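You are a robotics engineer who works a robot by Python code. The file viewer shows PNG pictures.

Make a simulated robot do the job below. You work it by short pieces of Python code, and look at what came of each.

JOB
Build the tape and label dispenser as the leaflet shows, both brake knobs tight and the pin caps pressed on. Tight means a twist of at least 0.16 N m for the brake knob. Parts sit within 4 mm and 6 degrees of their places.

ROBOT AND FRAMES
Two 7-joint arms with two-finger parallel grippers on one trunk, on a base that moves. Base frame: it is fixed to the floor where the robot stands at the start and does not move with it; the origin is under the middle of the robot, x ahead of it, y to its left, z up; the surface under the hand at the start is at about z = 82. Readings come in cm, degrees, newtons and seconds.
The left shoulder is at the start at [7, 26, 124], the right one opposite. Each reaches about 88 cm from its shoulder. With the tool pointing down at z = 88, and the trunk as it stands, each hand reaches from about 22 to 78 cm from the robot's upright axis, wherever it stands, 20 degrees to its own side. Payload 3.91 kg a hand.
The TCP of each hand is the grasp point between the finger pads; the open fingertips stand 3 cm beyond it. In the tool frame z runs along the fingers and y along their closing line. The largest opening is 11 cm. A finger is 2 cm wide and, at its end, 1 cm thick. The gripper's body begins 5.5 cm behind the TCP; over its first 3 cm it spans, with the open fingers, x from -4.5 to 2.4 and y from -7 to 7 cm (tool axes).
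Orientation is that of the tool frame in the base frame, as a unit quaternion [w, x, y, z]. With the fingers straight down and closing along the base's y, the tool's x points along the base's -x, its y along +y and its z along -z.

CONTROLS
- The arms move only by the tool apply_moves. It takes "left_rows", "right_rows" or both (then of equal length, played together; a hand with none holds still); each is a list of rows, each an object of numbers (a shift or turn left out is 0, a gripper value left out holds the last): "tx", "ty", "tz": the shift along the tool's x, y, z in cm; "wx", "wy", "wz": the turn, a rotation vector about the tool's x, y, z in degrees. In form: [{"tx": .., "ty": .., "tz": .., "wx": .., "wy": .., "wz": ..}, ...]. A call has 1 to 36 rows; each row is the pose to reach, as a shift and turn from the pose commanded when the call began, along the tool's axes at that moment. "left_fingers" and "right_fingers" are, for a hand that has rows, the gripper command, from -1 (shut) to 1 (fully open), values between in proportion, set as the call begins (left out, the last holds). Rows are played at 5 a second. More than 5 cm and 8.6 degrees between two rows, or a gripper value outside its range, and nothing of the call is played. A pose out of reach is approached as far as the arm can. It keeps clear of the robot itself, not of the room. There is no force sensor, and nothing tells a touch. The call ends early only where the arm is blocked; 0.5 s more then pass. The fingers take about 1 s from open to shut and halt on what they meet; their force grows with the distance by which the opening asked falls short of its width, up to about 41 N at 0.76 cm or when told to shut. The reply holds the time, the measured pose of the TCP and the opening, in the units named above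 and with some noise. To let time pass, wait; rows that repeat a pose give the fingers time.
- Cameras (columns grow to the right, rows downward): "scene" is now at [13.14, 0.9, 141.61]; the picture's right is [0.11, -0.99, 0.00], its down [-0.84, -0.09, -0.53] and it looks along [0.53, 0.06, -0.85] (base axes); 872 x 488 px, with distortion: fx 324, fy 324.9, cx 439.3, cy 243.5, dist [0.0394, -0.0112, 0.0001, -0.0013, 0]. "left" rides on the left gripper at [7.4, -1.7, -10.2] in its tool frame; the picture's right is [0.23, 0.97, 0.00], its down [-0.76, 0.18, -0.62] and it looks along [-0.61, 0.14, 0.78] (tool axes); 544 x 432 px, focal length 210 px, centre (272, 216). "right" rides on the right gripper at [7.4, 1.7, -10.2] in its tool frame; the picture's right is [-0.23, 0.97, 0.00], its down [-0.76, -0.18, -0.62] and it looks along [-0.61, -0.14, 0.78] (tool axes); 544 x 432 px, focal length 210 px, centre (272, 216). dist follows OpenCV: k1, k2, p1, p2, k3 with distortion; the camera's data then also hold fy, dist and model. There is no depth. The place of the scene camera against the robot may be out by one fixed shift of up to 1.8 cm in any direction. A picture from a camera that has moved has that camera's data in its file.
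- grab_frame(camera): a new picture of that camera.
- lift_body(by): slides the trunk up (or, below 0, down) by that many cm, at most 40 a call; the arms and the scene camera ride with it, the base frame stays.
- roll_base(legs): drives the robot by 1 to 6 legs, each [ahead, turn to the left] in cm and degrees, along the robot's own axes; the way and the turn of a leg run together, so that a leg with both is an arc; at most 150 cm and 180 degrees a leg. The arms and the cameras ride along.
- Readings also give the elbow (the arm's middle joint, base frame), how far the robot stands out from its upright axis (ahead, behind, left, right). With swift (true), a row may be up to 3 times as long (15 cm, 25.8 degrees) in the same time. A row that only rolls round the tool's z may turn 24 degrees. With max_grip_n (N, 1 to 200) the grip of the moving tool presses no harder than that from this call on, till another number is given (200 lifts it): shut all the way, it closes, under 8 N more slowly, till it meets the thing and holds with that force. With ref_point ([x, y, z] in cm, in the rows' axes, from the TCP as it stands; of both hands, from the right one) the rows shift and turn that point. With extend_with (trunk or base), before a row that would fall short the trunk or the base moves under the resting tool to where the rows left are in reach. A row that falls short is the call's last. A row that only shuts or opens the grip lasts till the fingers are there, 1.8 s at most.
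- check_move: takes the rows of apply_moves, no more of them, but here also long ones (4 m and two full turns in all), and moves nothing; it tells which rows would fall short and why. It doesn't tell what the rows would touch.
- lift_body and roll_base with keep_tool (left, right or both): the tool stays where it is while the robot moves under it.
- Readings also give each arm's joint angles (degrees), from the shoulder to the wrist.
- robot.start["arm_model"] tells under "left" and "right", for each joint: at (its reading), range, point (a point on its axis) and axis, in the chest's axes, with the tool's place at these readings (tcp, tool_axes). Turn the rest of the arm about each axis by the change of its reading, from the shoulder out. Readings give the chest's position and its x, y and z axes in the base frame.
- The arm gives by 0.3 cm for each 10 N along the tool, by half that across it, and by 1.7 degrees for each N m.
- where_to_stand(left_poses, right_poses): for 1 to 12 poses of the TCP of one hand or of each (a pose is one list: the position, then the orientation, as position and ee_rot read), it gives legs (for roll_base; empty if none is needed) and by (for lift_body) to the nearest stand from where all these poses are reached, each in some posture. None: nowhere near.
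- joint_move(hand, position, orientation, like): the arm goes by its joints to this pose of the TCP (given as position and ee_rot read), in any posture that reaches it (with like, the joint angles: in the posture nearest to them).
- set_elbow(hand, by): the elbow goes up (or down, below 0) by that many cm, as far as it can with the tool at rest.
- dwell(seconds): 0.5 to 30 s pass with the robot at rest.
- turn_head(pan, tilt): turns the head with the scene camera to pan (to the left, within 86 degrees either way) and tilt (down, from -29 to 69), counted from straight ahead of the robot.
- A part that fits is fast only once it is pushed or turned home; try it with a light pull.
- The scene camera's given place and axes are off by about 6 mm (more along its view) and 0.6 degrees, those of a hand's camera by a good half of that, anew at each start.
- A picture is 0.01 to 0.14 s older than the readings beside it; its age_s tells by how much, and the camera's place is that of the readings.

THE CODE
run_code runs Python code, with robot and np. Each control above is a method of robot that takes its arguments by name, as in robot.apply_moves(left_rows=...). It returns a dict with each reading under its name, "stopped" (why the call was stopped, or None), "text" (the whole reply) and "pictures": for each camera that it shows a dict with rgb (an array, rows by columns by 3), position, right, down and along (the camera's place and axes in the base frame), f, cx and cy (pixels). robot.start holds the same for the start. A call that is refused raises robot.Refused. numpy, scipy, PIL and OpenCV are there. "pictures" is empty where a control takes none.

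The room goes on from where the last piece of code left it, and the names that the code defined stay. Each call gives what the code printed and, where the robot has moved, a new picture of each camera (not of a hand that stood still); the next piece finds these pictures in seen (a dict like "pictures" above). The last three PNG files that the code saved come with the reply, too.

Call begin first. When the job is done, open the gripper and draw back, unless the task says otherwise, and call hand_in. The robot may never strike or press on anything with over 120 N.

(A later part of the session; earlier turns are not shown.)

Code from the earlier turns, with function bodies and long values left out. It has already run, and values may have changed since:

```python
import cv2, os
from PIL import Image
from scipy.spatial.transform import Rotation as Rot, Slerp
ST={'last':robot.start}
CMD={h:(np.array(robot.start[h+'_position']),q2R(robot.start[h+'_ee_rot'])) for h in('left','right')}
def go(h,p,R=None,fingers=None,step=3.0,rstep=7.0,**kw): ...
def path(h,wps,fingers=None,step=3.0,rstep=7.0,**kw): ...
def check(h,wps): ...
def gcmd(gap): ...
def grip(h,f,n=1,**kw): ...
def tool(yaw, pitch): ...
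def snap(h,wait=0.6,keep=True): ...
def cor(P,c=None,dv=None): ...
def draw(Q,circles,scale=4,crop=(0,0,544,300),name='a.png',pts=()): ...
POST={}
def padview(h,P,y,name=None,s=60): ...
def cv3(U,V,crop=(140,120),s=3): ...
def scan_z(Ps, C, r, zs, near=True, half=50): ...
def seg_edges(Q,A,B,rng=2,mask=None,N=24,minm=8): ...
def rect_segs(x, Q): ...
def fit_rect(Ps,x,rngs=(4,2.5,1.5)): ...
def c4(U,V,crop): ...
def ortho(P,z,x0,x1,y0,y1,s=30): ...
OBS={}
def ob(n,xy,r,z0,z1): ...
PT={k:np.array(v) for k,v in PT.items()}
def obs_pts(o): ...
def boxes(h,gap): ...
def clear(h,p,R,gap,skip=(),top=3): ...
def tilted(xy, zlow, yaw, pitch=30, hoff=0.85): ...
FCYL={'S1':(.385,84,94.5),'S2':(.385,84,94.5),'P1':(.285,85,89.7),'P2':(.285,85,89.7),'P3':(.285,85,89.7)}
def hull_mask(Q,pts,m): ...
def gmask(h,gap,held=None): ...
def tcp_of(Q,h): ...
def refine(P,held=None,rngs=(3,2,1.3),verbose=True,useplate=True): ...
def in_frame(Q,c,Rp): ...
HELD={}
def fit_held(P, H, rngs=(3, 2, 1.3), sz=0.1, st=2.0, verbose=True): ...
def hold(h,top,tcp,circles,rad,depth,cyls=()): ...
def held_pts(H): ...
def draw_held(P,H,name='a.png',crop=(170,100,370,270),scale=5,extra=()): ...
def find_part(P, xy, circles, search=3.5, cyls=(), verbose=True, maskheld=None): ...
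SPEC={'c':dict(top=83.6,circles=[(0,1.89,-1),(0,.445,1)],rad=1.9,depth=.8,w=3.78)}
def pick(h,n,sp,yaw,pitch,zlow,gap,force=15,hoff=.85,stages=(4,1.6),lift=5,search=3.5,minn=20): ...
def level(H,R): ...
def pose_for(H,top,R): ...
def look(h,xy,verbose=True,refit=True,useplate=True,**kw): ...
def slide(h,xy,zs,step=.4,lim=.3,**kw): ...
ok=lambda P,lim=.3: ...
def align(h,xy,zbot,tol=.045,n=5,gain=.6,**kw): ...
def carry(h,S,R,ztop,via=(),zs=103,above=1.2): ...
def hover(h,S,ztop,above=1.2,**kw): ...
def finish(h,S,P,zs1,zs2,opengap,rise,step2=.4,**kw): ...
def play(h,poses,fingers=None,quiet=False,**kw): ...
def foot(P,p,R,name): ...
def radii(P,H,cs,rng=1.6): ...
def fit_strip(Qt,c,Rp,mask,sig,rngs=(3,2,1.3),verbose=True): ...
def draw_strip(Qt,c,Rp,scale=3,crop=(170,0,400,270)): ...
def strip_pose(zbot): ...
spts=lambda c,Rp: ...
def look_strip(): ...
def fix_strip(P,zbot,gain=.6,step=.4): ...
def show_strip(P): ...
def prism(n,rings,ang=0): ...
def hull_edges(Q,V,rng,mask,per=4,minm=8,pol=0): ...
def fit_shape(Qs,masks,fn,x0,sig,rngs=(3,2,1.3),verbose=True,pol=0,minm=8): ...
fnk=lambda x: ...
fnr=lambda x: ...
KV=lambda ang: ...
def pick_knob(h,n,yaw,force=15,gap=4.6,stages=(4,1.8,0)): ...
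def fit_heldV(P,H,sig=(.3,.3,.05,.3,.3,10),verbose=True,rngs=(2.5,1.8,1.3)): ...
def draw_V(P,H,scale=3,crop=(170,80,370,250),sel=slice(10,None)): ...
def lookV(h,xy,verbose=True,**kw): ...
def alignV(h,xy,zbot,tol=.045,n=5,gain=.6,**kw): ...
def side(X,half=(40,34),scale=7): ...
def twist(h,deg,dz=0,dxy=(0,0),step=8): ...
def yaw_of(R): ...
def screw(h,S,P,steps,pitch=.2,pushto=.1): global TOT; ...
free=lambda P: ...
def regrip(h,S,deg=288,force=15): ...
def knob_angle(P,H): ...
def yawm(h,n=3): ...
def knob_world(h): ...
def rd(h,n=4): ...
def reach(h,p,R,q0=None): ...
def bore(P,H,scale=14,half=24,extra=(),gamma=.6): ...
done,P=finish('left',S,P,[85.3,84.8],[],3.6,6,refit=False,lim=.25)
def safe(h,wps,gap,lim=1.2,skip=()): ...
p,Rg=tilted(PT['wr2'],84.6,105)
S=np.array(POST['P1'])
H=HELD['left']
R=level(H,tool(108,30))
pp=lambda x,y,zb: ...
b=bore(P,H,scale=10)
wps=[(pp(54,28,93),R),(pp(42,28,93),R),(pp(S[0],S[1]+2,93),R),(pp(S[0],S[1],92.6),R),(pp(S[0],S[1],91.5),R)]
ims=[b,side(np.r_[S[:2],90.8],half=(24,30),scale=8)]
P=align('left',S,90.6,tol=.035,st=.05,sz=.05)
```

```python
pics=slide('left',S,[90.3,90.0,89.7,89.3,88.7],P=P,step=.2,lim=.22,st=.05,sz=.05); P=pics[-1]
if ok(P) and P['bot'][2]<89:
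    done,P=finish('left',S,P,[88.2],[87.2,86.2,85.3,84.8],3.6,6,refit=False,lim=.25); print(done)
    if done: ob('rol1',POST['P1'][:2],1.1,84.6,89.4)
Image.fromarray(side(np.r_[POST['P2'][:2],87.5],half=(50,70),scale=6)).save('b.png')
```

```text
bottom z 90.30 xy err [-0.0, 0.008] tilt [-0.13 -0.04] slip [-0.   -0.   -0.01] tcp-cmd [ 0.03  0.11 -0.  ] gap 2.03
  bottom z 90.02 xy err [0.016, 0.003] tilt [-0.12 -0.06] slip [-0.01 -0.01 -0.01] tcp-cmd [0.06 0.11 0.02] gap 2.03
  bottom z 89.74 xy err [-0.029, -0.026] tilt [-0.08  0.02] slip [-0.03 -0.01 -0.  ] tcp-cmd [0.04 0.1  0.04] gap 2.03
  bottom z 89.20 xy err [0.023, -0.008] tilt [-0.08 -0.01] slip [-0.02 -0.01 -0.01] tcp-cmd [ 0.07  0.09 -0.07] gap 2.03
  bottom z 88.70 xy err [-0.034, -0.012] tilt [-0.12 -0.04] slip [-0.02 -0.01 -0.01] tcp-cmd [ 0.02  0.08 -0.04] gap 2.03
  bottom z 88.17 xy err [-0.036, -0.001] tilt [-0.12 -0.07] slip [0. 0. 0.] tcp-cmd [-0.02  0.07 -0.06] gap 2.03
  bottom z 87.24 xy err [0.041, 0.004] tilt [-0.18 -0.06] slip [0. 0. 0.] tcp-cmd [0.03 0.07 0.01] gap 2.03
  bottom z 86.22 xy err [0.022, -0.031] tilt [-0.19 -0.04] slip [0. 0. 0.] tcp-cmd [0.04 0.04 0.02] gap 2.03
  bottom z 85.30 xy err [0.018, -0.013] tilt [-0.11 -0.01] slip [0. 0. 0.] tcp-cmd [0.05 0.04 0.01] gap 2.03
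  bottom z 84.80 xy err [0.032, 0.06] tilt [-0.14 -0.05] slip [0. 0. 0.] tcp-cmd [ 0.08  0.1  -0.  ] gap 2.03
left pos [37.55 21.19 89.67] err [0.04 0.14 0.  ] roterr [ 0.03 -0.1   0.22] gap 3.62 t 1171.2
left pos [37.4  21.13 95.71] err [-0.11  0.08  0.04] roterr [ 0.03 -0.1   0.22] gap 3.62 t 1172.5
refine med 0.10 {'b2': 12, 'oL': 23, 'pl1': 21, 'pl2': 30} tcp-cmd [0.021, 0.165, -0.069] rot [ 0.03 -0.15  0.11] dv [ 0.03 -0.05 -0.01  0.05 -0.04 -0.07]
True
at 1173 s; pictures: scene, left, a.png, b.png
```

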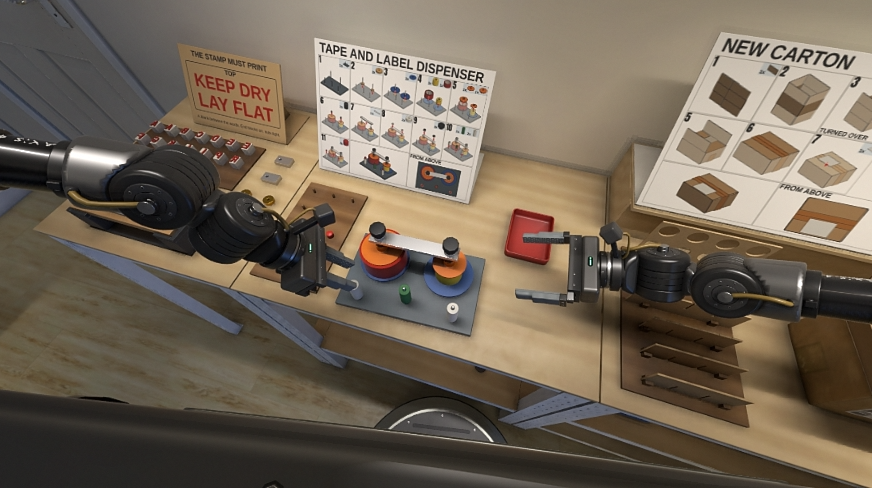

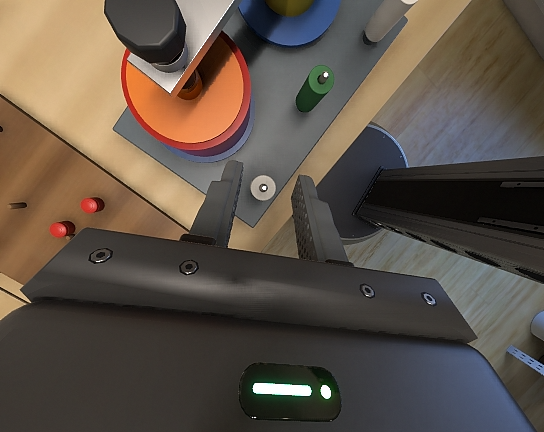

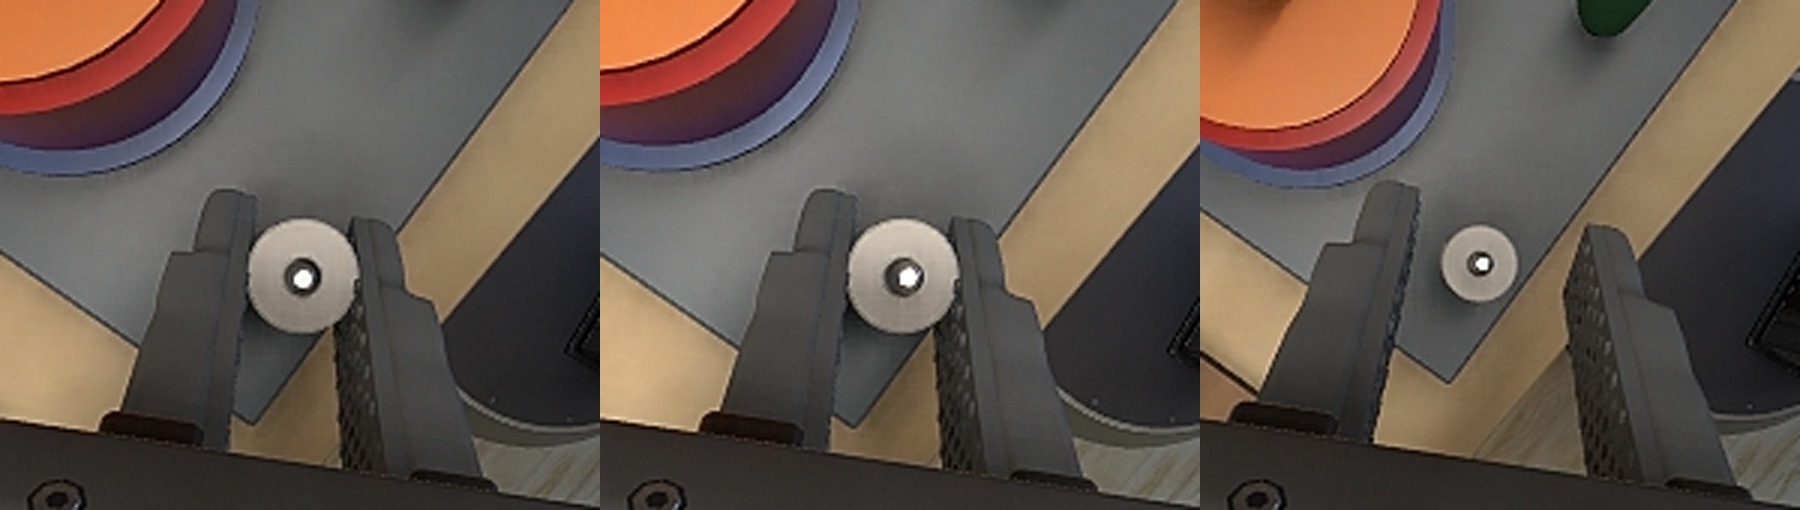

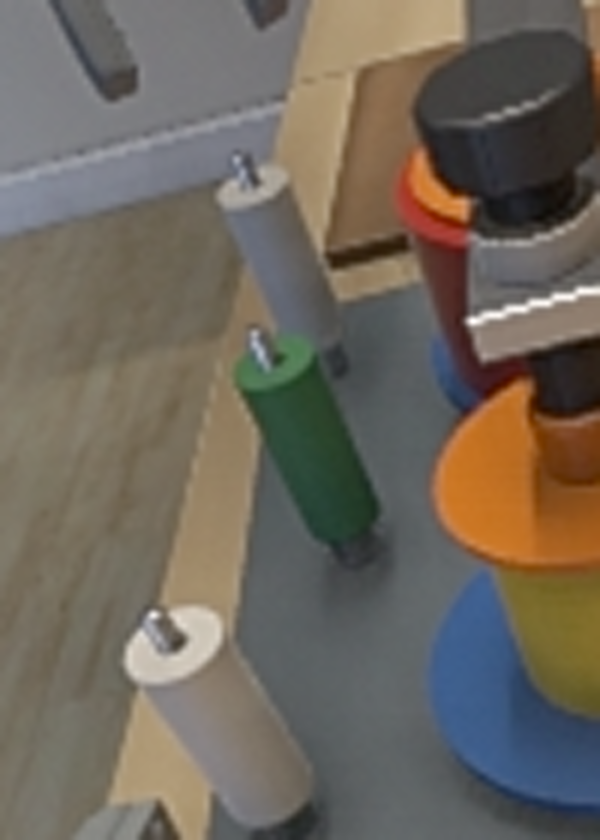

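```python
print({k:OBS[k] for k in OBS if k.startswith('peg') or k in('r1','r2','r3')})
wps=[(np.array([38,25,98.]),tool(112,22)),(np.array([46,30,97.]),tool(130,0)),(np.r_[PT['r2'],92],tool(130,0))]
safe('left',wps,3.7); path('left',wps,step=2.5)
P=snap('left'); refine(P)
Image.fromarray(draw(cor(P),[(np.r_[PT[n],z],.78) for n in('r1','r2','r3') for z in(82.8,84.0)],5,(170,90,370,260),None)).save('a.png')
```

```text
{'r1': (53.992, 34.535, 0.8, 82.8, 84.1), 'r2': (52.394, 30.714, 0.8, 82.8, 84.1), 'r3': (47.986, 33.517, 0.8, 82.8, 84.1), 'peg0': (59.51283814074742, 39.34883125129935, 0.27, 82.8, np.float64(84.15748010054278)), 'peg1': (58.5229067115346, 34.17385777073087, 0.27, 82.8, np.float64(84.09937448104017)), 'peg2': (48.78669692120158, 41.331204253277846, 0.27, 82.8, np.float64(83.47208822250886)), 'peg3': (53.081788132514546, 35.12268604544793, 0.27, 82.8, np.float64(83.25413839085162)), 'peg4': (47.63821869401674, 36.19492027721108, 0.27, 82.8, np.float64(83.19996662256024)), 'peg5': (54.3, 40.6, 0.27, 82.8, 84)}
least clearance (3.06, 'P1', 'tip')
every row is in reach
left pos [52.35 30.89 92.1 ] err [-0.04  0.18  0.1 ] roterr [-0.26 -0.01 -0.31] gap 3.62 t 1175.7
refine med 0.15 {'oL': 14, 'pl0': 5, 'pl1': 30, 'pl2': 7} tcp-cmd [0.031, 0.069, -0.003] rot [-0.15 -0.08 -0.25] dv [ 0.05  0.08 -0.06 -0.06  0.13 -0.1 ]
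at 1176 s; pictures: scene, left, a.png
```

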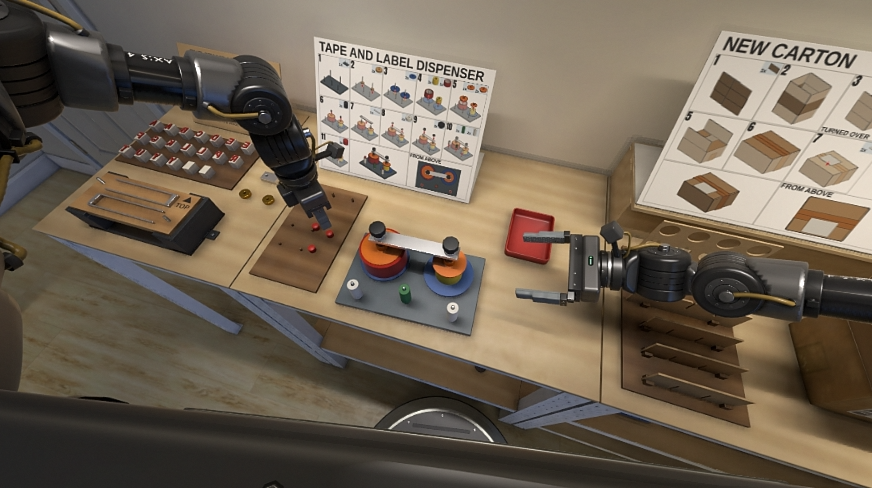

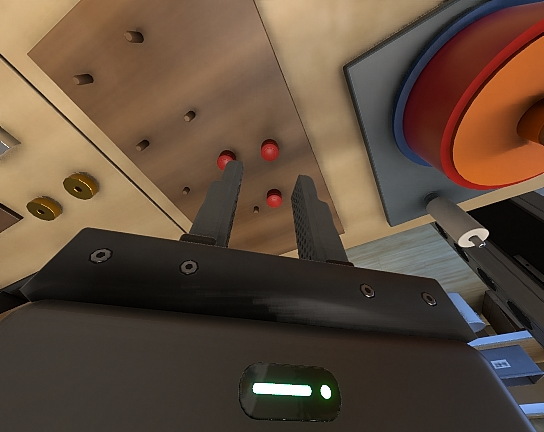

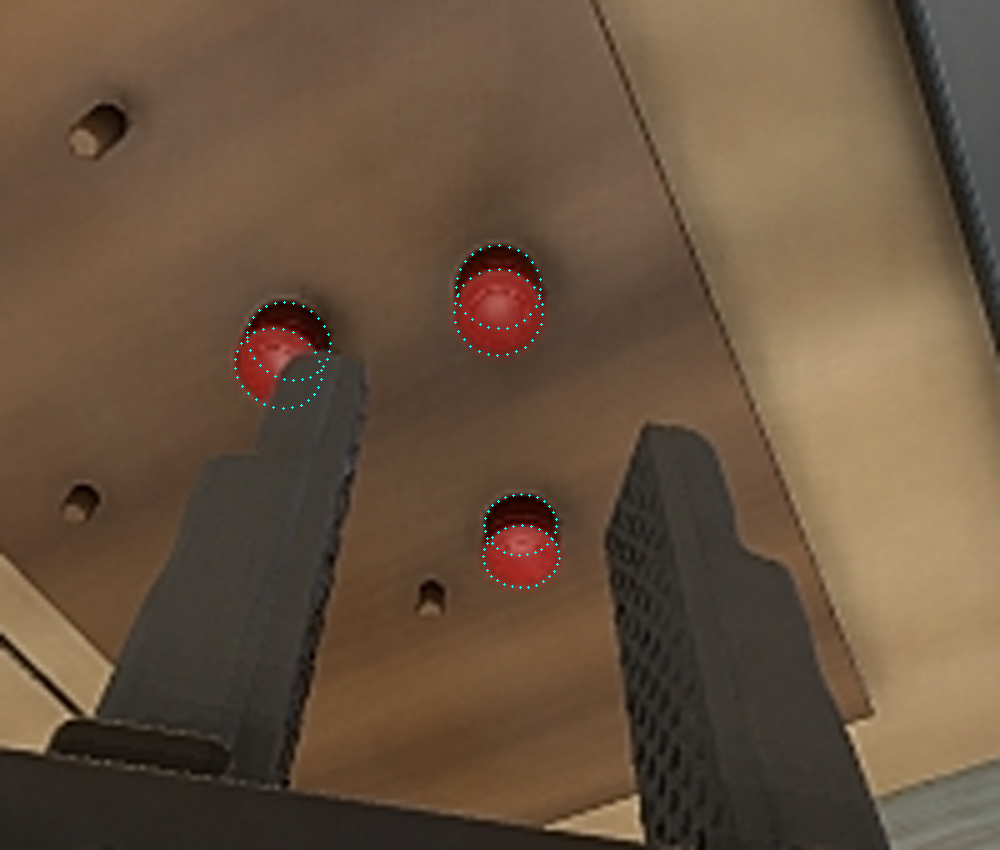

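```python
CV=prism(24,[(0,.48),(-.2,.78),(-1.4,.78)])
def pick_cap(h,n,yaw,force=15,gap=3.0,stages=(4,1.8,0),zt=83.05):
    x=np.array(PT[n],float); off=np.zeros(3); R=tool(yaw,0); ims=[]
    for i,hh in enumerate(stages):
        p=np.r_[x,zt+3]
        c=clear(h,p,R,gap,skip=[n],top=2); assert c[0][0]>.15,c
        go(h,p+[0,0,hh]-off,R,fingers=gcmd(gap) if i==0 else None,step=(2.5 if i==0 else 1 if hh else .45),quiet=True)
        P=snap(h,keep=False); tcp=refine(P,verbose=False); off=tcp[0]-P['cmd'][0]
        fn=lambda x:CV+[x[0],x[1],84.2]
        x2,med,nn=fit_shape([cor(P)],[gmask(h,P['gap'])],fn,x,[1,1],rngs=(4,3,2,1.3),minm=6); print('  off',off)
        ims.append(draw(cor(P),[],5,(210,120,330,230),None,pts=fn(x2)[24::2]))
        if med>.4 or nn<12 or np.linalg.norm(x2-x)>.3 or abs(off[2])>.25:
            PT[n]=x2; print('stop'); Image.fromarray(np.hstack(ims)).save('a.png'); return None
        x=x2
    grip(h,-1,n=2,max_grip_n=force); OBS.pop(n)
    p,Rt=tcp; c=Rt.T@(np.r_[x,84.2]-p); c[1]=0.01; Rp=Rt.T.copy(); n_=Rp[:,2].copy(); n2=np.array([n_[0],0,n_[2]]); n2/=np.linalg.norm(n2)
    Rp=Rot.from_rotvec(np.cross(n_,n2)).as_matrix()@Rp
    HELD[h]=dict(c=c,R=Rp,rad=.82,depth=1.4,circles=[],V=CV)
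    p0=CMD[h][0]; go(h,p0+[0,0,.6],step=.3,quiet=True); go(h,p0+[0,0,6],step=1.5,quiet=True)
    P=snap(h,keep=False); H=fit_heldV(P,HELD[h],sig=(.3,.3,.03,.1,.1,.1)); print('gap',P['gap'],c,H['c'])
    ims=[ims[-1],draw_V(P,H,5,(210,120,330,230),slice(24,None,2))]; Image.fromarray(np.hstack(ims)).save('a.png'); return P
for n in('r2','r3','r1'):
    print(n,[(y,clear('left',np.r_[PT[n],86.05],tool(y,0),3.0,skip=[n],top=1)[0][:2]) for y in range(70,200,15)])
P=pick_cap('left','r2',100)
```

```text
r2 [(70, (1.68, 'r3')), (85, (1.66, 'r3')), (100, (1.7, 'r1')), (115, (1.07, 'r1')), (130, (0.62, 'r1')), (145, (0.64, 'r1')), (160, (0.72, 'r1')), (175, (0.56, 'r1')), (190, (0.71, 'r1'))]
r3 [(70, (1.15, 'peg4')), (85, (1.61, 'peg4')), (100, (1.92, 'peg4')), (115, (1.45, 'peg4')), (130, (1.01, 'peg4')), (145, (0.55, 'peg4')), (160, (-0.02, 'peg4')), (175, (-0.15, 'peg4')), (190, (-0.15, 'peg4'))]
r1 [(70, (0.18, 'peg3')), (85, (0.27, 'peg3')), (100, (0.44, 'peg3')), (115, (0.65, 'peg3')), (130, (0.62, 'r2')), (145, (0.64, 'r2')), (160, (0.72, 'r2')), (175, (0.56, 'r2')), (190, (0.5, 'peg3'))]
[52.343, 30.72] views 1 n 27 med 0.17
  off [0.04 0.07 0.  ]
[52.378, 30.687] views 1 n 27 med 0.10
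  off [ 0.05  0.07 -0.02]
[52.39, 30.707] views 1 n 29 med 0.05
  off [0.07 0.1  0.05]
left pos [52.34 30.72 86.14] err [0.01 0.1  0.07] roterr [-0.1   0.24 -0.18] gap 1.52 t 1183.4
[-0.002, 0.03, 0.001, -0.001, 0.0, -0.0] views 1 n 14 med 0.13
gap 1.52 [0.01 0.01 1.93] [-0.02  0.01  1.93]
at 1186 s; pictures: scene, left, a.png
```

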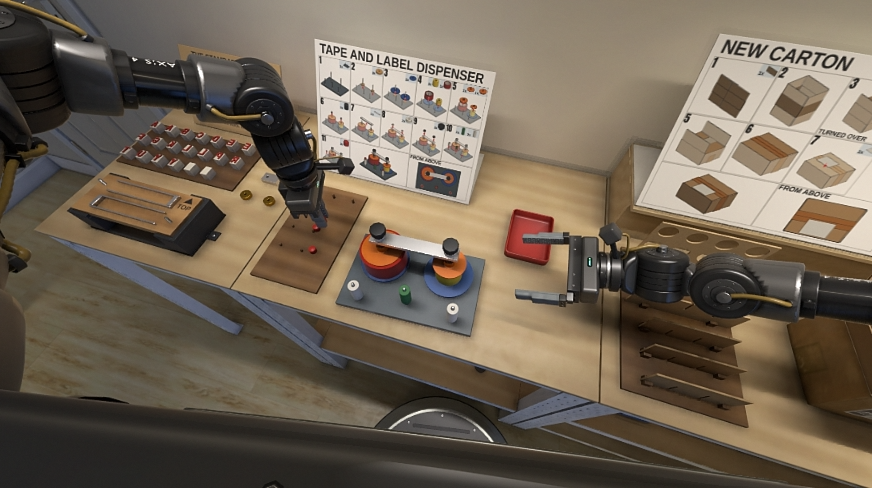

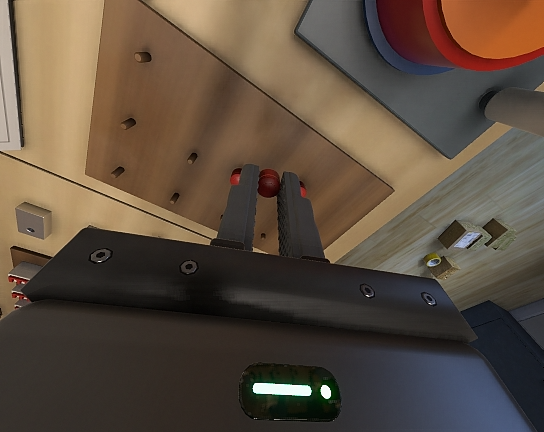

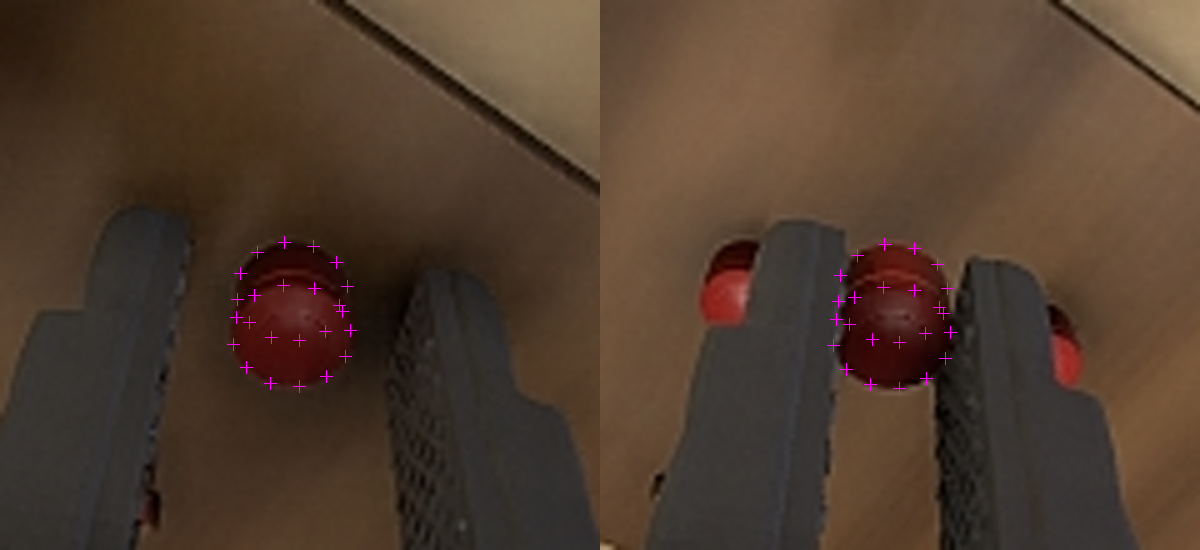

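```python
S=np.array(POST['P3'])
H=HELD['left']; H['c'][0]=0.0; R=level(H,tool(100,0)); pp=lambda x,y,zb: np.array([x,y,zb+1.4])-R@H['c']
wps=[(pp(50,30,97),R),(pp(39,24,96),R),(pp(36.5,10,95),R),(pp(S[0],S[1],94.5),R),(pp(S[0],S[1],93.2),R)]
safe('left',wps,1.6); print(clear('left',pp(S[0],S[1],89.4),R,3.2,skip=['P3','P3c','rol3']))
path('left',wps,step=2.5); print(ST['last']['left_joint angles'])
KW=dict(sig=(.3,.3,.2,.1,.1,.1))
P=alignV('left',S,93.2,n=2,tol=.08,**KW); refine(P,held_pts(H))
a=draw(cor(P),[(np.r_[S[:2],89.4],1.08),(np.r_[S[:2],90.3],.25)],9,(240,130,300,200),None)
Image.fromarray(np.hstack([a,cv2.resize(P['rgb'][130:200,240:300],None,fx=9,fy=9,interpolation=cv2.INTER_CUBIC),side(np.r_[S[:2],91.5],half=(30,35),scale=9)])).save('a.png')
```

```text
least clearance (3.27, 'P3', 'tip')
every row is in reach
[(1.88, 'knob2', 'body'), (3.54, 'oS', 'tip'), (3.7, 'S2', 'body')]
left pos [35.08  0.64 96.39] err [-0.05  0.13 -0.14] roterr [ 0.03  0.26 -0.18] gap 1.52 t 1190.8
[92.4, -4.1, -110.9, 116.1, -69.8, -6.8, -51.5]
  bot z 93.15 xy [0.021, 0.165] tilt [ 0.19 -0.09] slip [ 0.    0.    0.04 -0.  ] med 0.10 tcp-cmd [ 0.03  0.16 -0.05] yawlag -0.20 gap 1.52
  bot z 93.23 xy [-0.032, -0.013] tilt [0.15 0.01] slip [ 0.02 -0.02  0.08  0.  ] med 0.06 tcp-cmd [-0.01  0.15  0.  ] yawlag -0.20 gap 1.52
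refine med 0.16 {'b2': 21, 'oS': 24, 'pl0': 5, 'pl2': 5, 'pl3': 25} tcp-cmd [-0.01, 0.153, 0.002] rot [-0.01  0.15 -0.2 ] dv [ 0.01  0.05 -0.05 -0.02 -0.05 -0.05]
at 1193 s; pictures: scene, left, a.png
```

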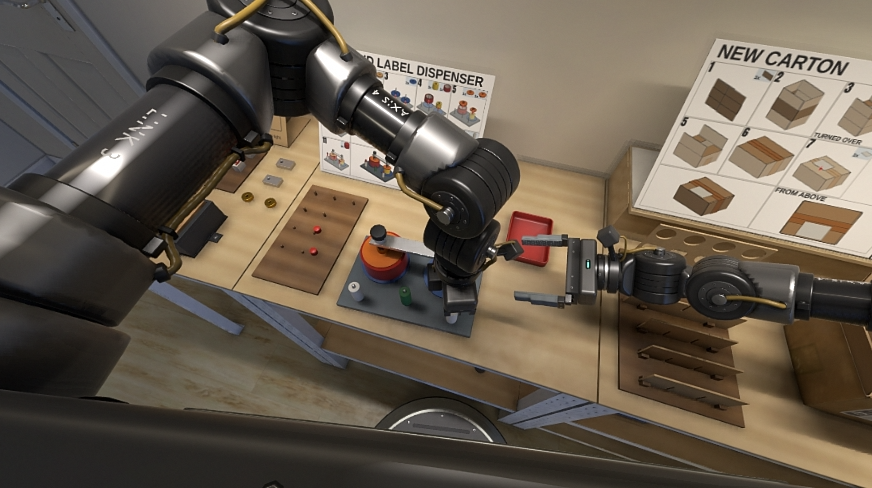

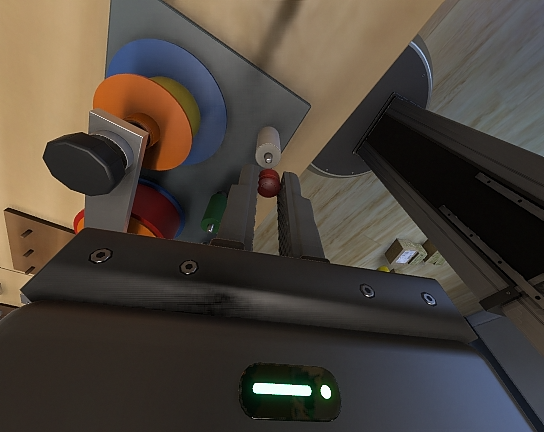

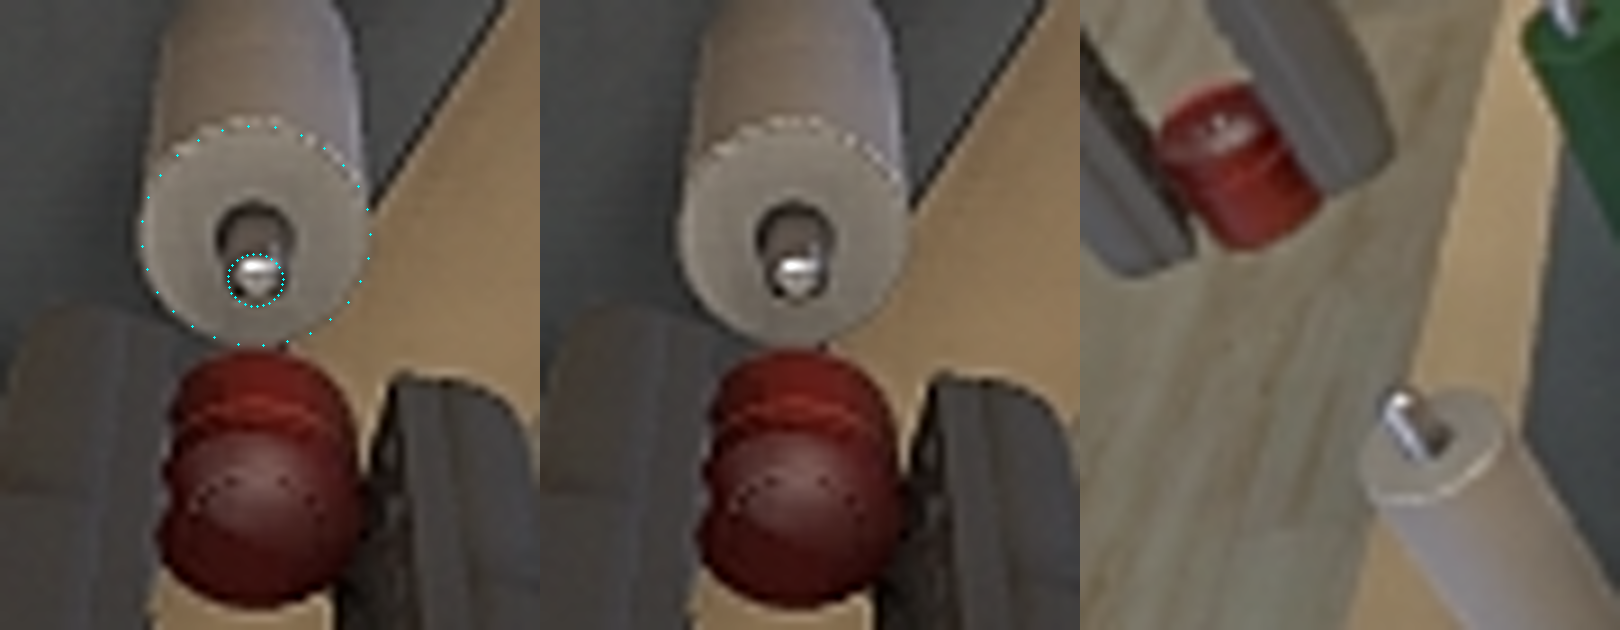

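```python
go('left',CMD['left'][0]+[0,0,-2.2],step=.6,quiet=True); P=alignV('left',S,91.0,n=2,tol=.06,**KW)
go('left',CMD['left'][0]+[0,0,-.45],step=.25,quiet=True); P=alignV('left',S,90.55,tol=.03,**KW)
def cap_steps(h,S,P,n,dz=.15,lim=.2):
    ims=[]
    for i in range(n):
        e=S[:2]-P['bot'][:2]
        go(h,CMD[h][0]+np.r_[np.clip(e*.5,-.03,.03),-dz],step=.2,quiet=True); P=lookV(h,S,**KW); ims.append(side(np.r_[S[:2],90.3],half=(22,24),scale=8))
        if (P['tcp'][0]-P['cmd'][0])[2]>lim or np.linalg.norm(P['slip'])>.25 or P['bot'][2]<89.45: break
    Image.fromarray(np.hstack(ims[-5:])).save('a.png'); return P
P=cap_steps('left',S,P,7)
```

```text
bot z 91.05 xy [0.03, -0.123] tilt [ 0.22 -0.02] slip [ 0.02 -0.02  0.07  0.  ] med 0.10 tcp-cmd [0.06 0.04 0.02] yawlag -0.19 gap 1.52
  bot z 91.01 xy [0.032, -0.03] tilt [0.17 0.  ] slip [ 0.03 -0.02  0.08 -0.  ] med 0.13 tcp-cmd [0.07 0.06 0.02] yawlag -0.20 gap 1.52
  bot z 90.55 xy [-0.042, -0.079] tilt [ 0.26 -0.07] slip [ 0.02 -0.01  0.06  0.  ] med 0.08 tcp-cmd [0.   0.01 0.  ] yawlag -0.26 gap 1.52
  bot z 90.50 xy [-0.026, -0.008] tilt [ 0.25 -0.11] slip [ 0.02 -0.01  0.06  0.  ] med 0.07 tcp-cmd [-0.01  0.03 -0.05] yawlag -0.13 gap 1.52
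  bot z 90.42 xy [-0.025, -0.007] tilt [0.24 0.  ] slip [ 0.02 -0.01  0.06  0.  ] med 0.08 tcp-cmd [-0.02  0.03  0.02] yawlag -0.21 gap 1.52
  bot z 90.26 xy [0.003, -0.044] tilt [ 0.26 -0.06] slip [ 0.01 -0.    0.05 -0.  ] med 0.07 tcp-cmd [-0.   -0.01  0.02] yawlag -0.16 gap 1.52
  bot z 90.12 xy [0.024, 0.034] tilt [ 0.17 -0.04] slip [ 0.02 -0.01  0.05  0.  ] med 0.06 tcp-cmd [0.02 0.05 0.02] yawlag -0.17 gap 1.52
  bot z 89.90 xy [0.025, 0.01] tilt [ 0.24 -0.07] slip [ 0.02 -0.01  0.07 -0.  ] med 0.09 tcp-cmd [ 0.03  0.04 -0.04] yawlag -0.19 gap 1.52
  bot z 89.78 xy [0.029, 0.014] tilt [0.22 0.1 ] slip [ 0.01  0.    0.04 -0.  ] med 0.08 tcp-cmd [ 0.05  0.06 -0.01] yawlag -0.20 gap 1.52
  bot z 89.68 xy [0.021, -0.009] tilt [ 0.25 -0.05] slip [ 0.01 -0.    0.05 -0.  ] med 0.08 tcp-cmd [0.06 0.03 0.03] yawlag -0.18 gap 1.52
  bot z 89.58 xy [0.001, 0.042] tilt [0.22 0.02] slip [ 0.01 -0.    0.05  0.  ] med 0.08 tcp-cmd [0.05 0.08 0.08] yawlag -0.15 gap 1.52
at 1205 s; pictures: scene, left, a.png
```

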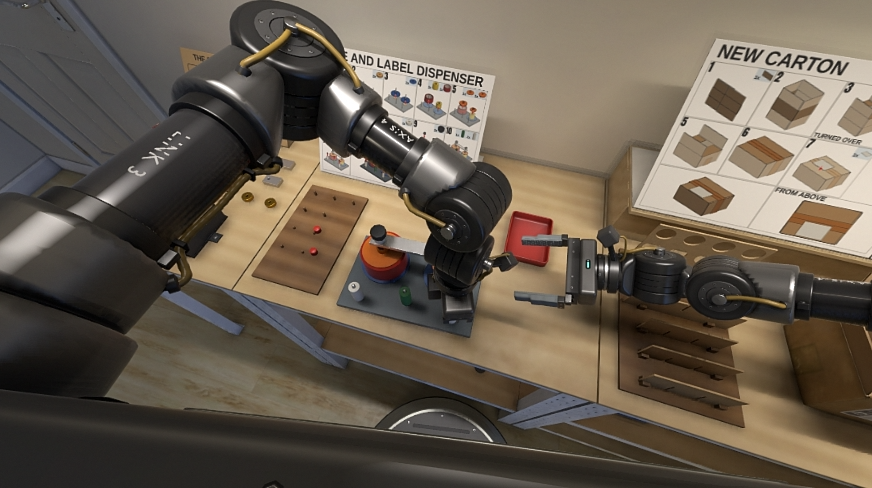

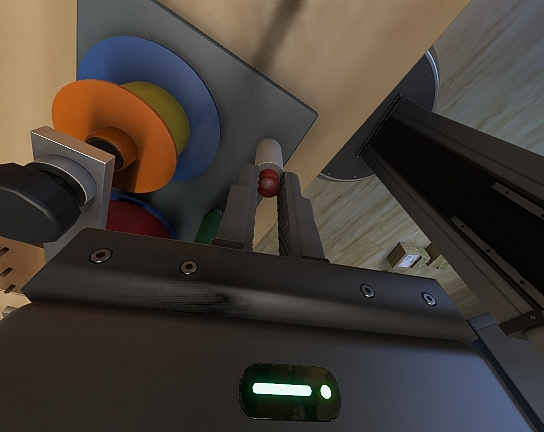

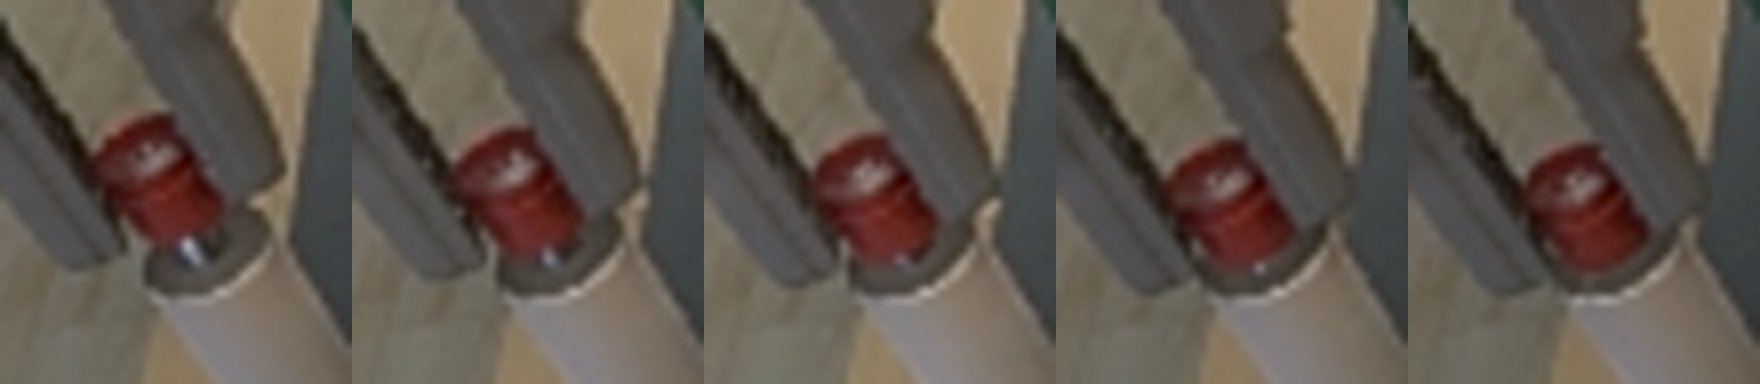

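```python
grip('left',-1,n=2,max_grip_n=35,quiet=True); P=lookV('left',S,**KW)
def press_steps(h,S,P,n,dz=.12,lim=.62):
    ims=[]
    for i in range(n):
        go(h,CMD[h][0]+np.r_[0,0,-dz],step=.2,quiet=True); P=lookV(h,S,**KW); ims.append(side(np.r_[S[:2],90.3],half=(22,24),scale=8))
        if (P['tcp'][0]-P['cmd'][0])[2]>lim or np.linalg.norm(P['slip'])>.3 or np.linalg.norm(P['bot'][:2]-S[:2])>.25: break
    Image.fromarray(np.hstack(ims[-5:])).save('a.png'); return P
P=press_steps('left',S,P,7)
```

```text
bot z 89.56 xy [0.013, 0.026] tilt [0.27 0.  ] slip [ 0.02 -0.    0.04 -0.  ] med 0.10 tcp-cmd [0.06 0.06 0.06] yawlag -0.16 gap 1.48
  bot z 89.39 xy [0.016, 0.028] tilt [ 0.32 -0.06] slip [ 0.02 -0.    0.04 -0.  ] med 0.10 tcp-cmd [0.07 0.06 0.01] yawlag -0.15 gap 1.48
  bot z 89.31 xy [0.015, 0.022] tilt [0.25 0.01] slip [ 0.02 -0.    0.04 -0.  ] med 0.10 tcp-cmd [0.06 0.06 0.06] yawlag -0.17 gap 1.48
  bot z 89.31 xy [0.017, 0.013] tilt [ 0.21 -0.04] slip [ 0.02 -0.    0.04 -0.  ] med 0.10 tcp-cmd [0.06 0.05 0.18] yawlag -0.17 gap 1.48
  bot z 89.31 xy [0.012, 0.028] tilt [0.16 0.11] slip [ 0.02 -0.    0.04 -0.  ] med 0.09 tcp-cmd [0.05 0.07 0.29] yawlag -0.18 gap 1.48
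  bot z 89.31 xy [0.007, 0.029] tilt [ 0.19 -0.  ] slip [ 0.02 -0.    0.04 -0.  ] med 0.13 tcp-cmd [0.05 0.07 0.42] yawlag -0.21 gap 1.47
  bot z 89.32 xy [0.014, 0.024] tilt [ 0.13 -0.01] slip [0.02 0.   0.05 0.  ] med 0.10 tcp-cmd [0.05 0.06 0.55] yawlag -0.17 gap 1.48
  bot z 89.31 xy [0.033, 0.014] tilt [ 0.02 -0.07] slip [ 0.    0.01  0.06 -0.  ] med 0.07 tcp-cmd [0.06 0.05 0.65] yawlag -0.11 gap 1.48
at 1214 s; pictures: scene, a.png
```

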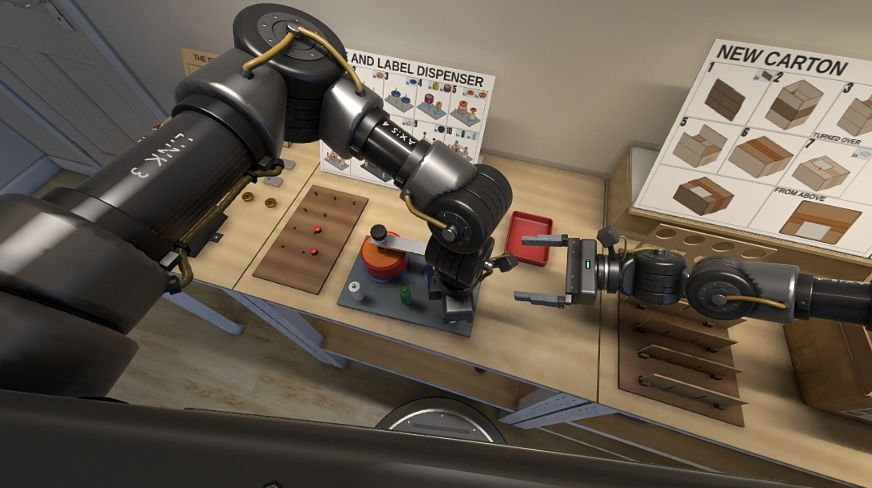

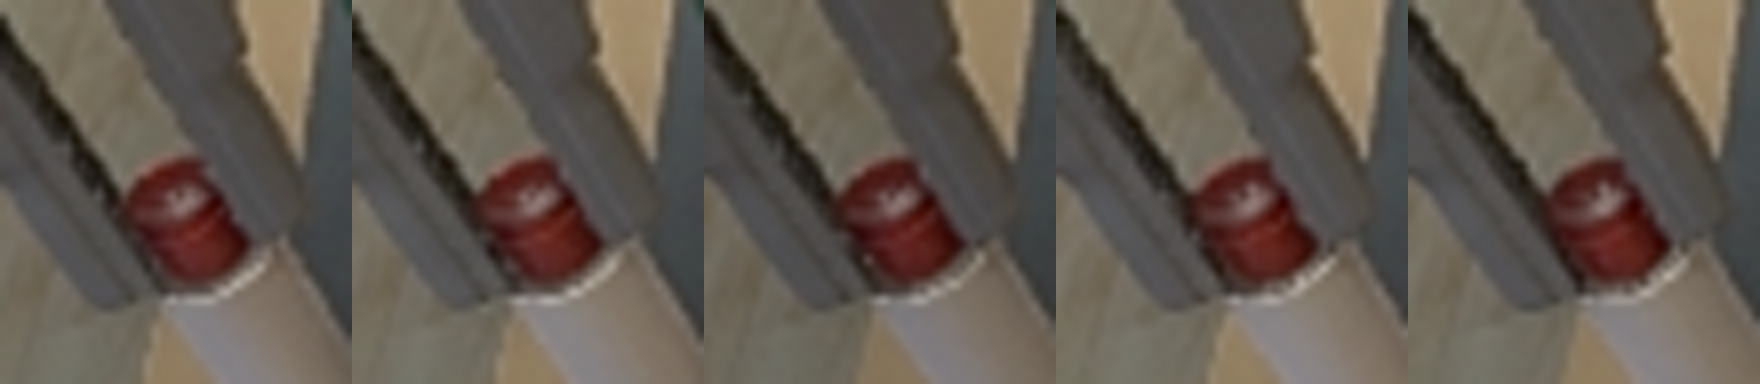

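```python
give=(P['tcp'][0]-P['cmd'][0])[2]; zc=CMD['left'][0][2]+give
for d in(0,.1,.18,.25):
    go('left',np.r_[CMD['left'][0][:2],zc+d],step=.15,quiet=True); P=lookV('left',S,**KW)
    if P['bot'][2]>89.45: print('came up'); break
Image.fromarray(side(np.r_[S[:2],90.3],half=(22,24),scale=10)).save('a.png')
```

```text
bot z 89.41 xy [-0.03, -0.003] tilt [0.09 0.04] slip [0.   0.01 0.06 0.  ] med 0.07 tcp-cmd [0.01 0.04 0.1 ] yawlag -0.18 gap 1.48
  bot z 89.41 xy [-0.029, -0.006] tilt [0.05 0.03] slip [ 0.    0.    0.07 -0.  ] med 0.14 tcp-cmd [0.01 0.03 0.01] yawlag -0.13 gap 1.48
  bot z 89.42 xy [-0.031, -0.009] tilt [0.09 0.02] slip [0.   0.01 0.07 0.  ] med 0.13 tcp-cmd [ 0.01  0.03 -0.07] yawlag -0.16 gap 1.48
  bot z 89.42 xy [-0.031, -0.009] tilt [0.14 0.02] slip [0.01 0.   0.07 0.  ] med 0.07 tcp-cmd [ 0.01  0.03 -0.14] yawlag -0.15 gap 1.48
at 1218 s; pictures: scene, a.png
```

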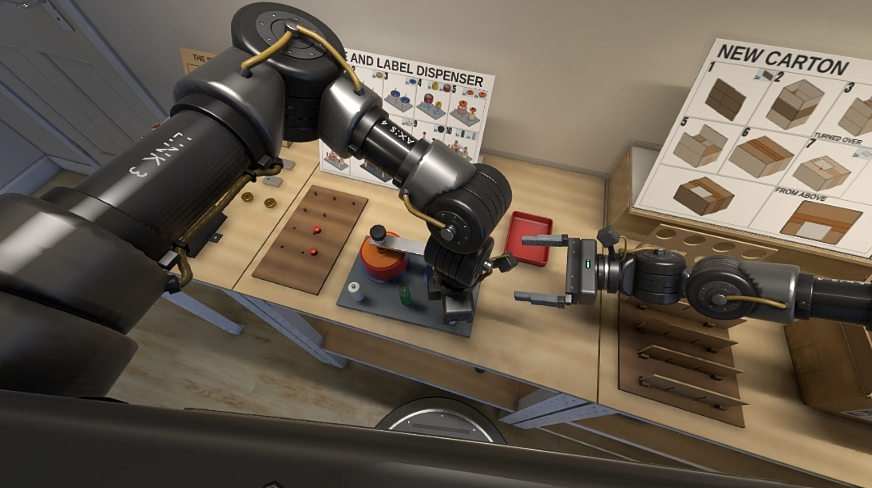

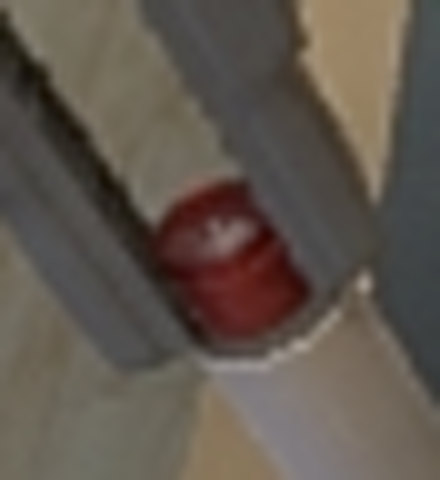

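```python
go('left',np.r_[CMD['left'][0][:2],zc+.36],step=.15,quiet=True); P=lookV('left',S,**KW); held=P['bot'][2]<89.5
go('left',np.r_[CMD['left'][0][:2],zc-.5],step=.15,quiet=True); P=lookV('left',S,**KW)
go('left',np.r_[CMD['left'][0][:2],zc+.05],step=.15,quiet=True); P=lookV('left',S,**KW)
print('held',held)
if held:
    grip('left',gcmd(3.2),n=3,quiet=True); HELD['left']=None
    go('left',CMD['left'][0]+[0,0,1.5],step=.5,quiet=True); go('left',CMD['left'][0]+[0,0,3],step=1.5,quiet=True)
    P=snap('left'); refine(P); ob('cap3',S[:2],.8,89.4,90.85)
    x,med,nn=fit_shape([cor(P)],[gmask('left',P['gap'])],lambda x:CV+x,np.r_[S[:2],90.8],[.03,.03,.3],rngs=(3,2,1.3),minm=6)
    Image.fromarray(np.hstack([draw(cor(P),[],8,(240,125,300,185),None,pts=(CV+x)[24::2]),side(np.r_[S[:2],89.3],half=(26,30),scale=8)])).save('a.png')
```

```text
bot z 89.65 xy [0.002, 0.031] tilt [ 0.08 -0.05] slip [ 0.01  0.    0.07 -0.  ] med 0.10 tcp-cmd [ 0.04  0.07 -0.02] yawlag -0.13 gap 1.48
  bot z 89.29 xy [-0.009, 0.012] tilt [ 0.04 -0.17] slip [ 0.01  0.01  0.06 -0.  ] med 0.07 tcp-cmd [0.02 0.04 0.48] yawlag -0.10 gap 1.48
  bot z 89.41 xy [0.021, 0.02] tilt [ 0.17 -0.02] slip [ 0.01  0.01  0.07 -0.  ] med 0.06 tcp-cmd [0.06 0.06 0.05] yawlag -0.19 gap 1.48
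held False
at 1223 s; pictures: scene
```

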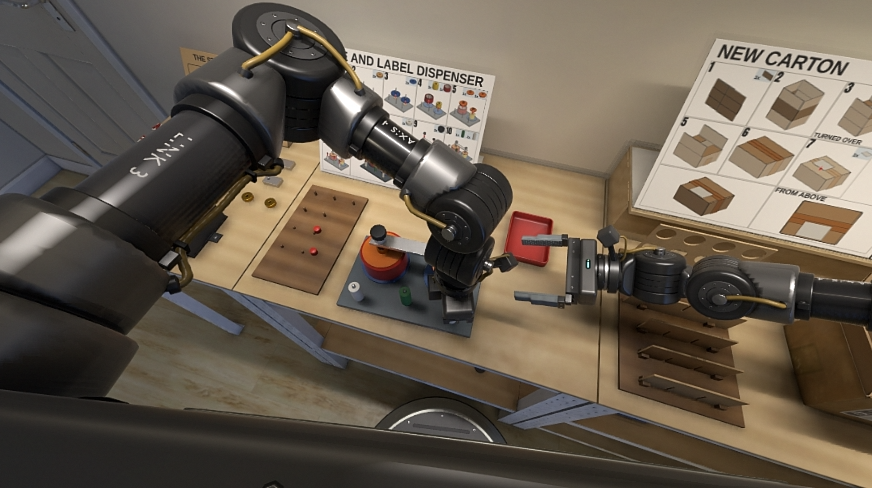

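```python
def zz(h,S):
    P=lookV(h,S,verbose=False,**KW); return P,round(P['bot'][2],2),round((P['tcp'][0]-P['cmd'][0])[2],2)
def seq(h,S,ds,step=.15):
    o=[]
    for d in ds:
        go(h,np.r_[CMD[h][0][:2],zc+d],step=step,quiet=True); P,z,g=zz(h,S); o.append((round(d,2),z,g))
    print(' '.join('%.2f:%.2f(%+.2f)'%t for t in o)); return P
P=seq('left',S,[.45,.6,.4,.3,.38,.45,.52,.59,.66,.73,.8])
P=seq('left',S,[.73,.66,.59,.52,.45,.38,.31,.24,.17,.10,.03,-.04,-.11,-.18])
```

```text
0.45:89.75(-0.01) 0.60:89.91(-0.00) 0.40:89.67(-0.04) 0.30:89.61(+0.00) 0.38:89.69(+0.00) 0.45:89.69(-0.06) 0.52:89.78(-0.05) 0.59:89.87(-0.02) 0.66:89.97(-0.00) 0.73:89.97(-0.07) 0.80:90.14(+0.03)
0.73:90.00(-0.04) 0.66:90.00(+0.03) 0.59:89.88(-0.02) 0.52:89.88(+0.05) 0.45:89.79(+0.03) 0.38:89.79(+0.11) 0.31:89.68(+0.07) 0.24:89.56(+0.01) 0.17:89.56(+0.09) 0.10:89.46(+0.05) 0.03:89.33(-0.01) -0.04:89.33(+0.06) -0.11:89.30(+0.11) -0.18:89.30(+0.17)
at 1250 s; pictures: scene
```

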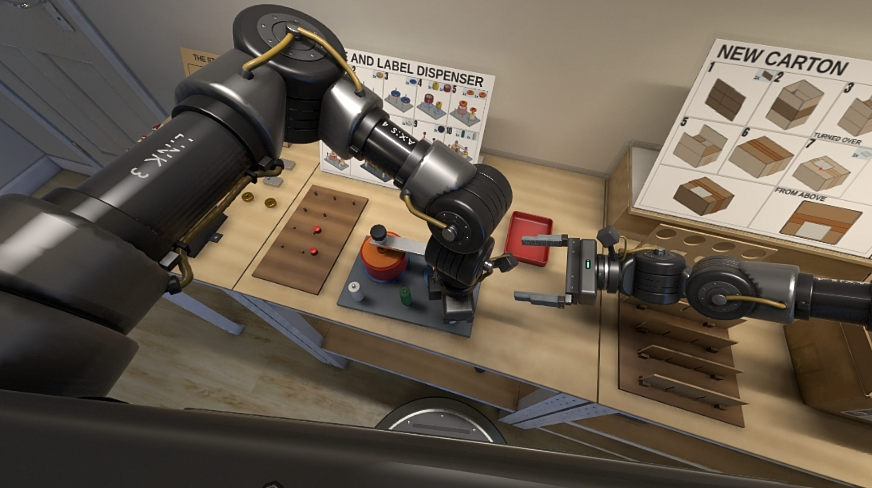

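```python
grip('left',-1,n=2,max_grip_n=41,quiet=True)
def pulltest(h,S,press,top=.36):
    print('press',press); seq(h,S,[-press*.5,-press,-press*.6,-press*.3,-.1],step=.1)
    o=[]
    for d in np.arange(-.02,top+.01,.055):
        go(h,np.r_[CMD[h][0][:2],zc+d],step=.1,quiet=True); P,z,g=zz(h,S); o.append((d,z,g))
        if g<-.2 or z>89.6: break
    print('   pull',' '.join('%.2f:%.2f(%+.2f)'%t for t in o)); return P
P=pulltest('left',S,.12)
P=pulltest('left',S,.65)
```

```text
press 0.12
-0.06:89.30(+0.05) -0.12:89.30(+0.11) -0.07:89.30(+0.07) -0.04:89.31(+0.04) -0.10:89.30(+0.09)
   pull -0.02:89.31(+0.02) 0.04:89.30(-0.04) 0.09:89.40(-0.00) 0.15:89.39(-0.07) 0.20:89.47(-0.04) 0.26:89.56(-0.00) 0.31:89.56(-0.06) 0.37:89.65(-0.02)
press 0.65
-0.33:89.33(+0.35) -0.65:89.30(+0.64) -0.39:89.30(+0.38) -0.20:89.30(+0.19) -0.10:89.38(+0.17)
   pull -0.02:89.37(+0.08) 0.04:89.37(+0.03) 0.09:89.37(-0.03) 0.15:89.37(-0.09) 0.20:89.38(-0.12) 0.26:89.38(-0.18) 0.31:89.39(-0.23)
at 1277 s; pictures: scene
```

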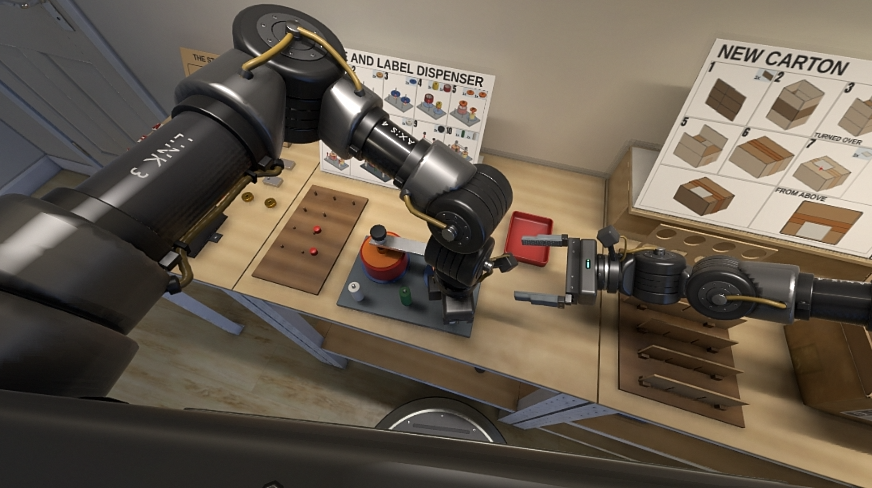

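```python
P=seq('left',S,[.1,-.3,-.68,-.39,-.2,-.1,0,.08,.15,.21],step=.1)
held=P['bot'][2]<89.44 and (P['tcp'][0]-P['cmd'][0])[2]<-.1; print('held',held)
def let_go_cap(h,S,name):
    P=seq(h,S,[.03],step=.1)
    grip(h,gcmd(3.2),n=3,quiet=True); HELD[h]=None
    go(h,CMD[h][0]+[0,0,1.5],step=.5,quiet=True); go(h,CMD[h][0]+[0,0,2.5],step=1.5,quiet=True)
    P=snap(h); refine(P); ob(name,S[:2],.8,89.4,90.85)
    x,med,nn=fit_shape([cor(P)],[gmask(h,P['gap'])],lambda x:CV+x,np.r_[S[:2],90.8],[.03,.03,.3],rngs=(3,2,1.3),minm=6)
    Image.fromarray(np.hstack([draw(cor(P),[],8,(240,125,300,185),None,pts=(CV+x)[24::2]),side(np.r_[S[:2],89.3],half=(26,30),scale=8)])).save('a.png'); return P
if held: P=let_go_cap('left',S,'cap3')
```

```text
0.10:89.39(-0.01) -0.30:89.38(+0.38) -0.68:89.30(+0.67) -0.39:89.28(+0.36) -0.20:89.28(+0.17) -0.10:89.27(+0.06) 0.00:89.27(-0.04) 0.08:89.27(-0.12) 0.15:89.28(-0.18) 0.21:89.29(-0.23)
held True
0.03:89.29(-0.05)
refine med 0.14 {'b2': 21, 'oS': 24, 'pl0': 5, 'pl2': 14, 'pl3': 24} tcp-cmd [0.083, 0.116, 0.003] rot [ 0.09  0.02 -0.1 ] dv [ 0.06  0.05 -0.05 -0.02  0.04 -0.1 ]
[35.101, 0.491, 90.908] views 1 n 29 med 0.18
at 1294 s; pictures: scene, left, a.png
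```

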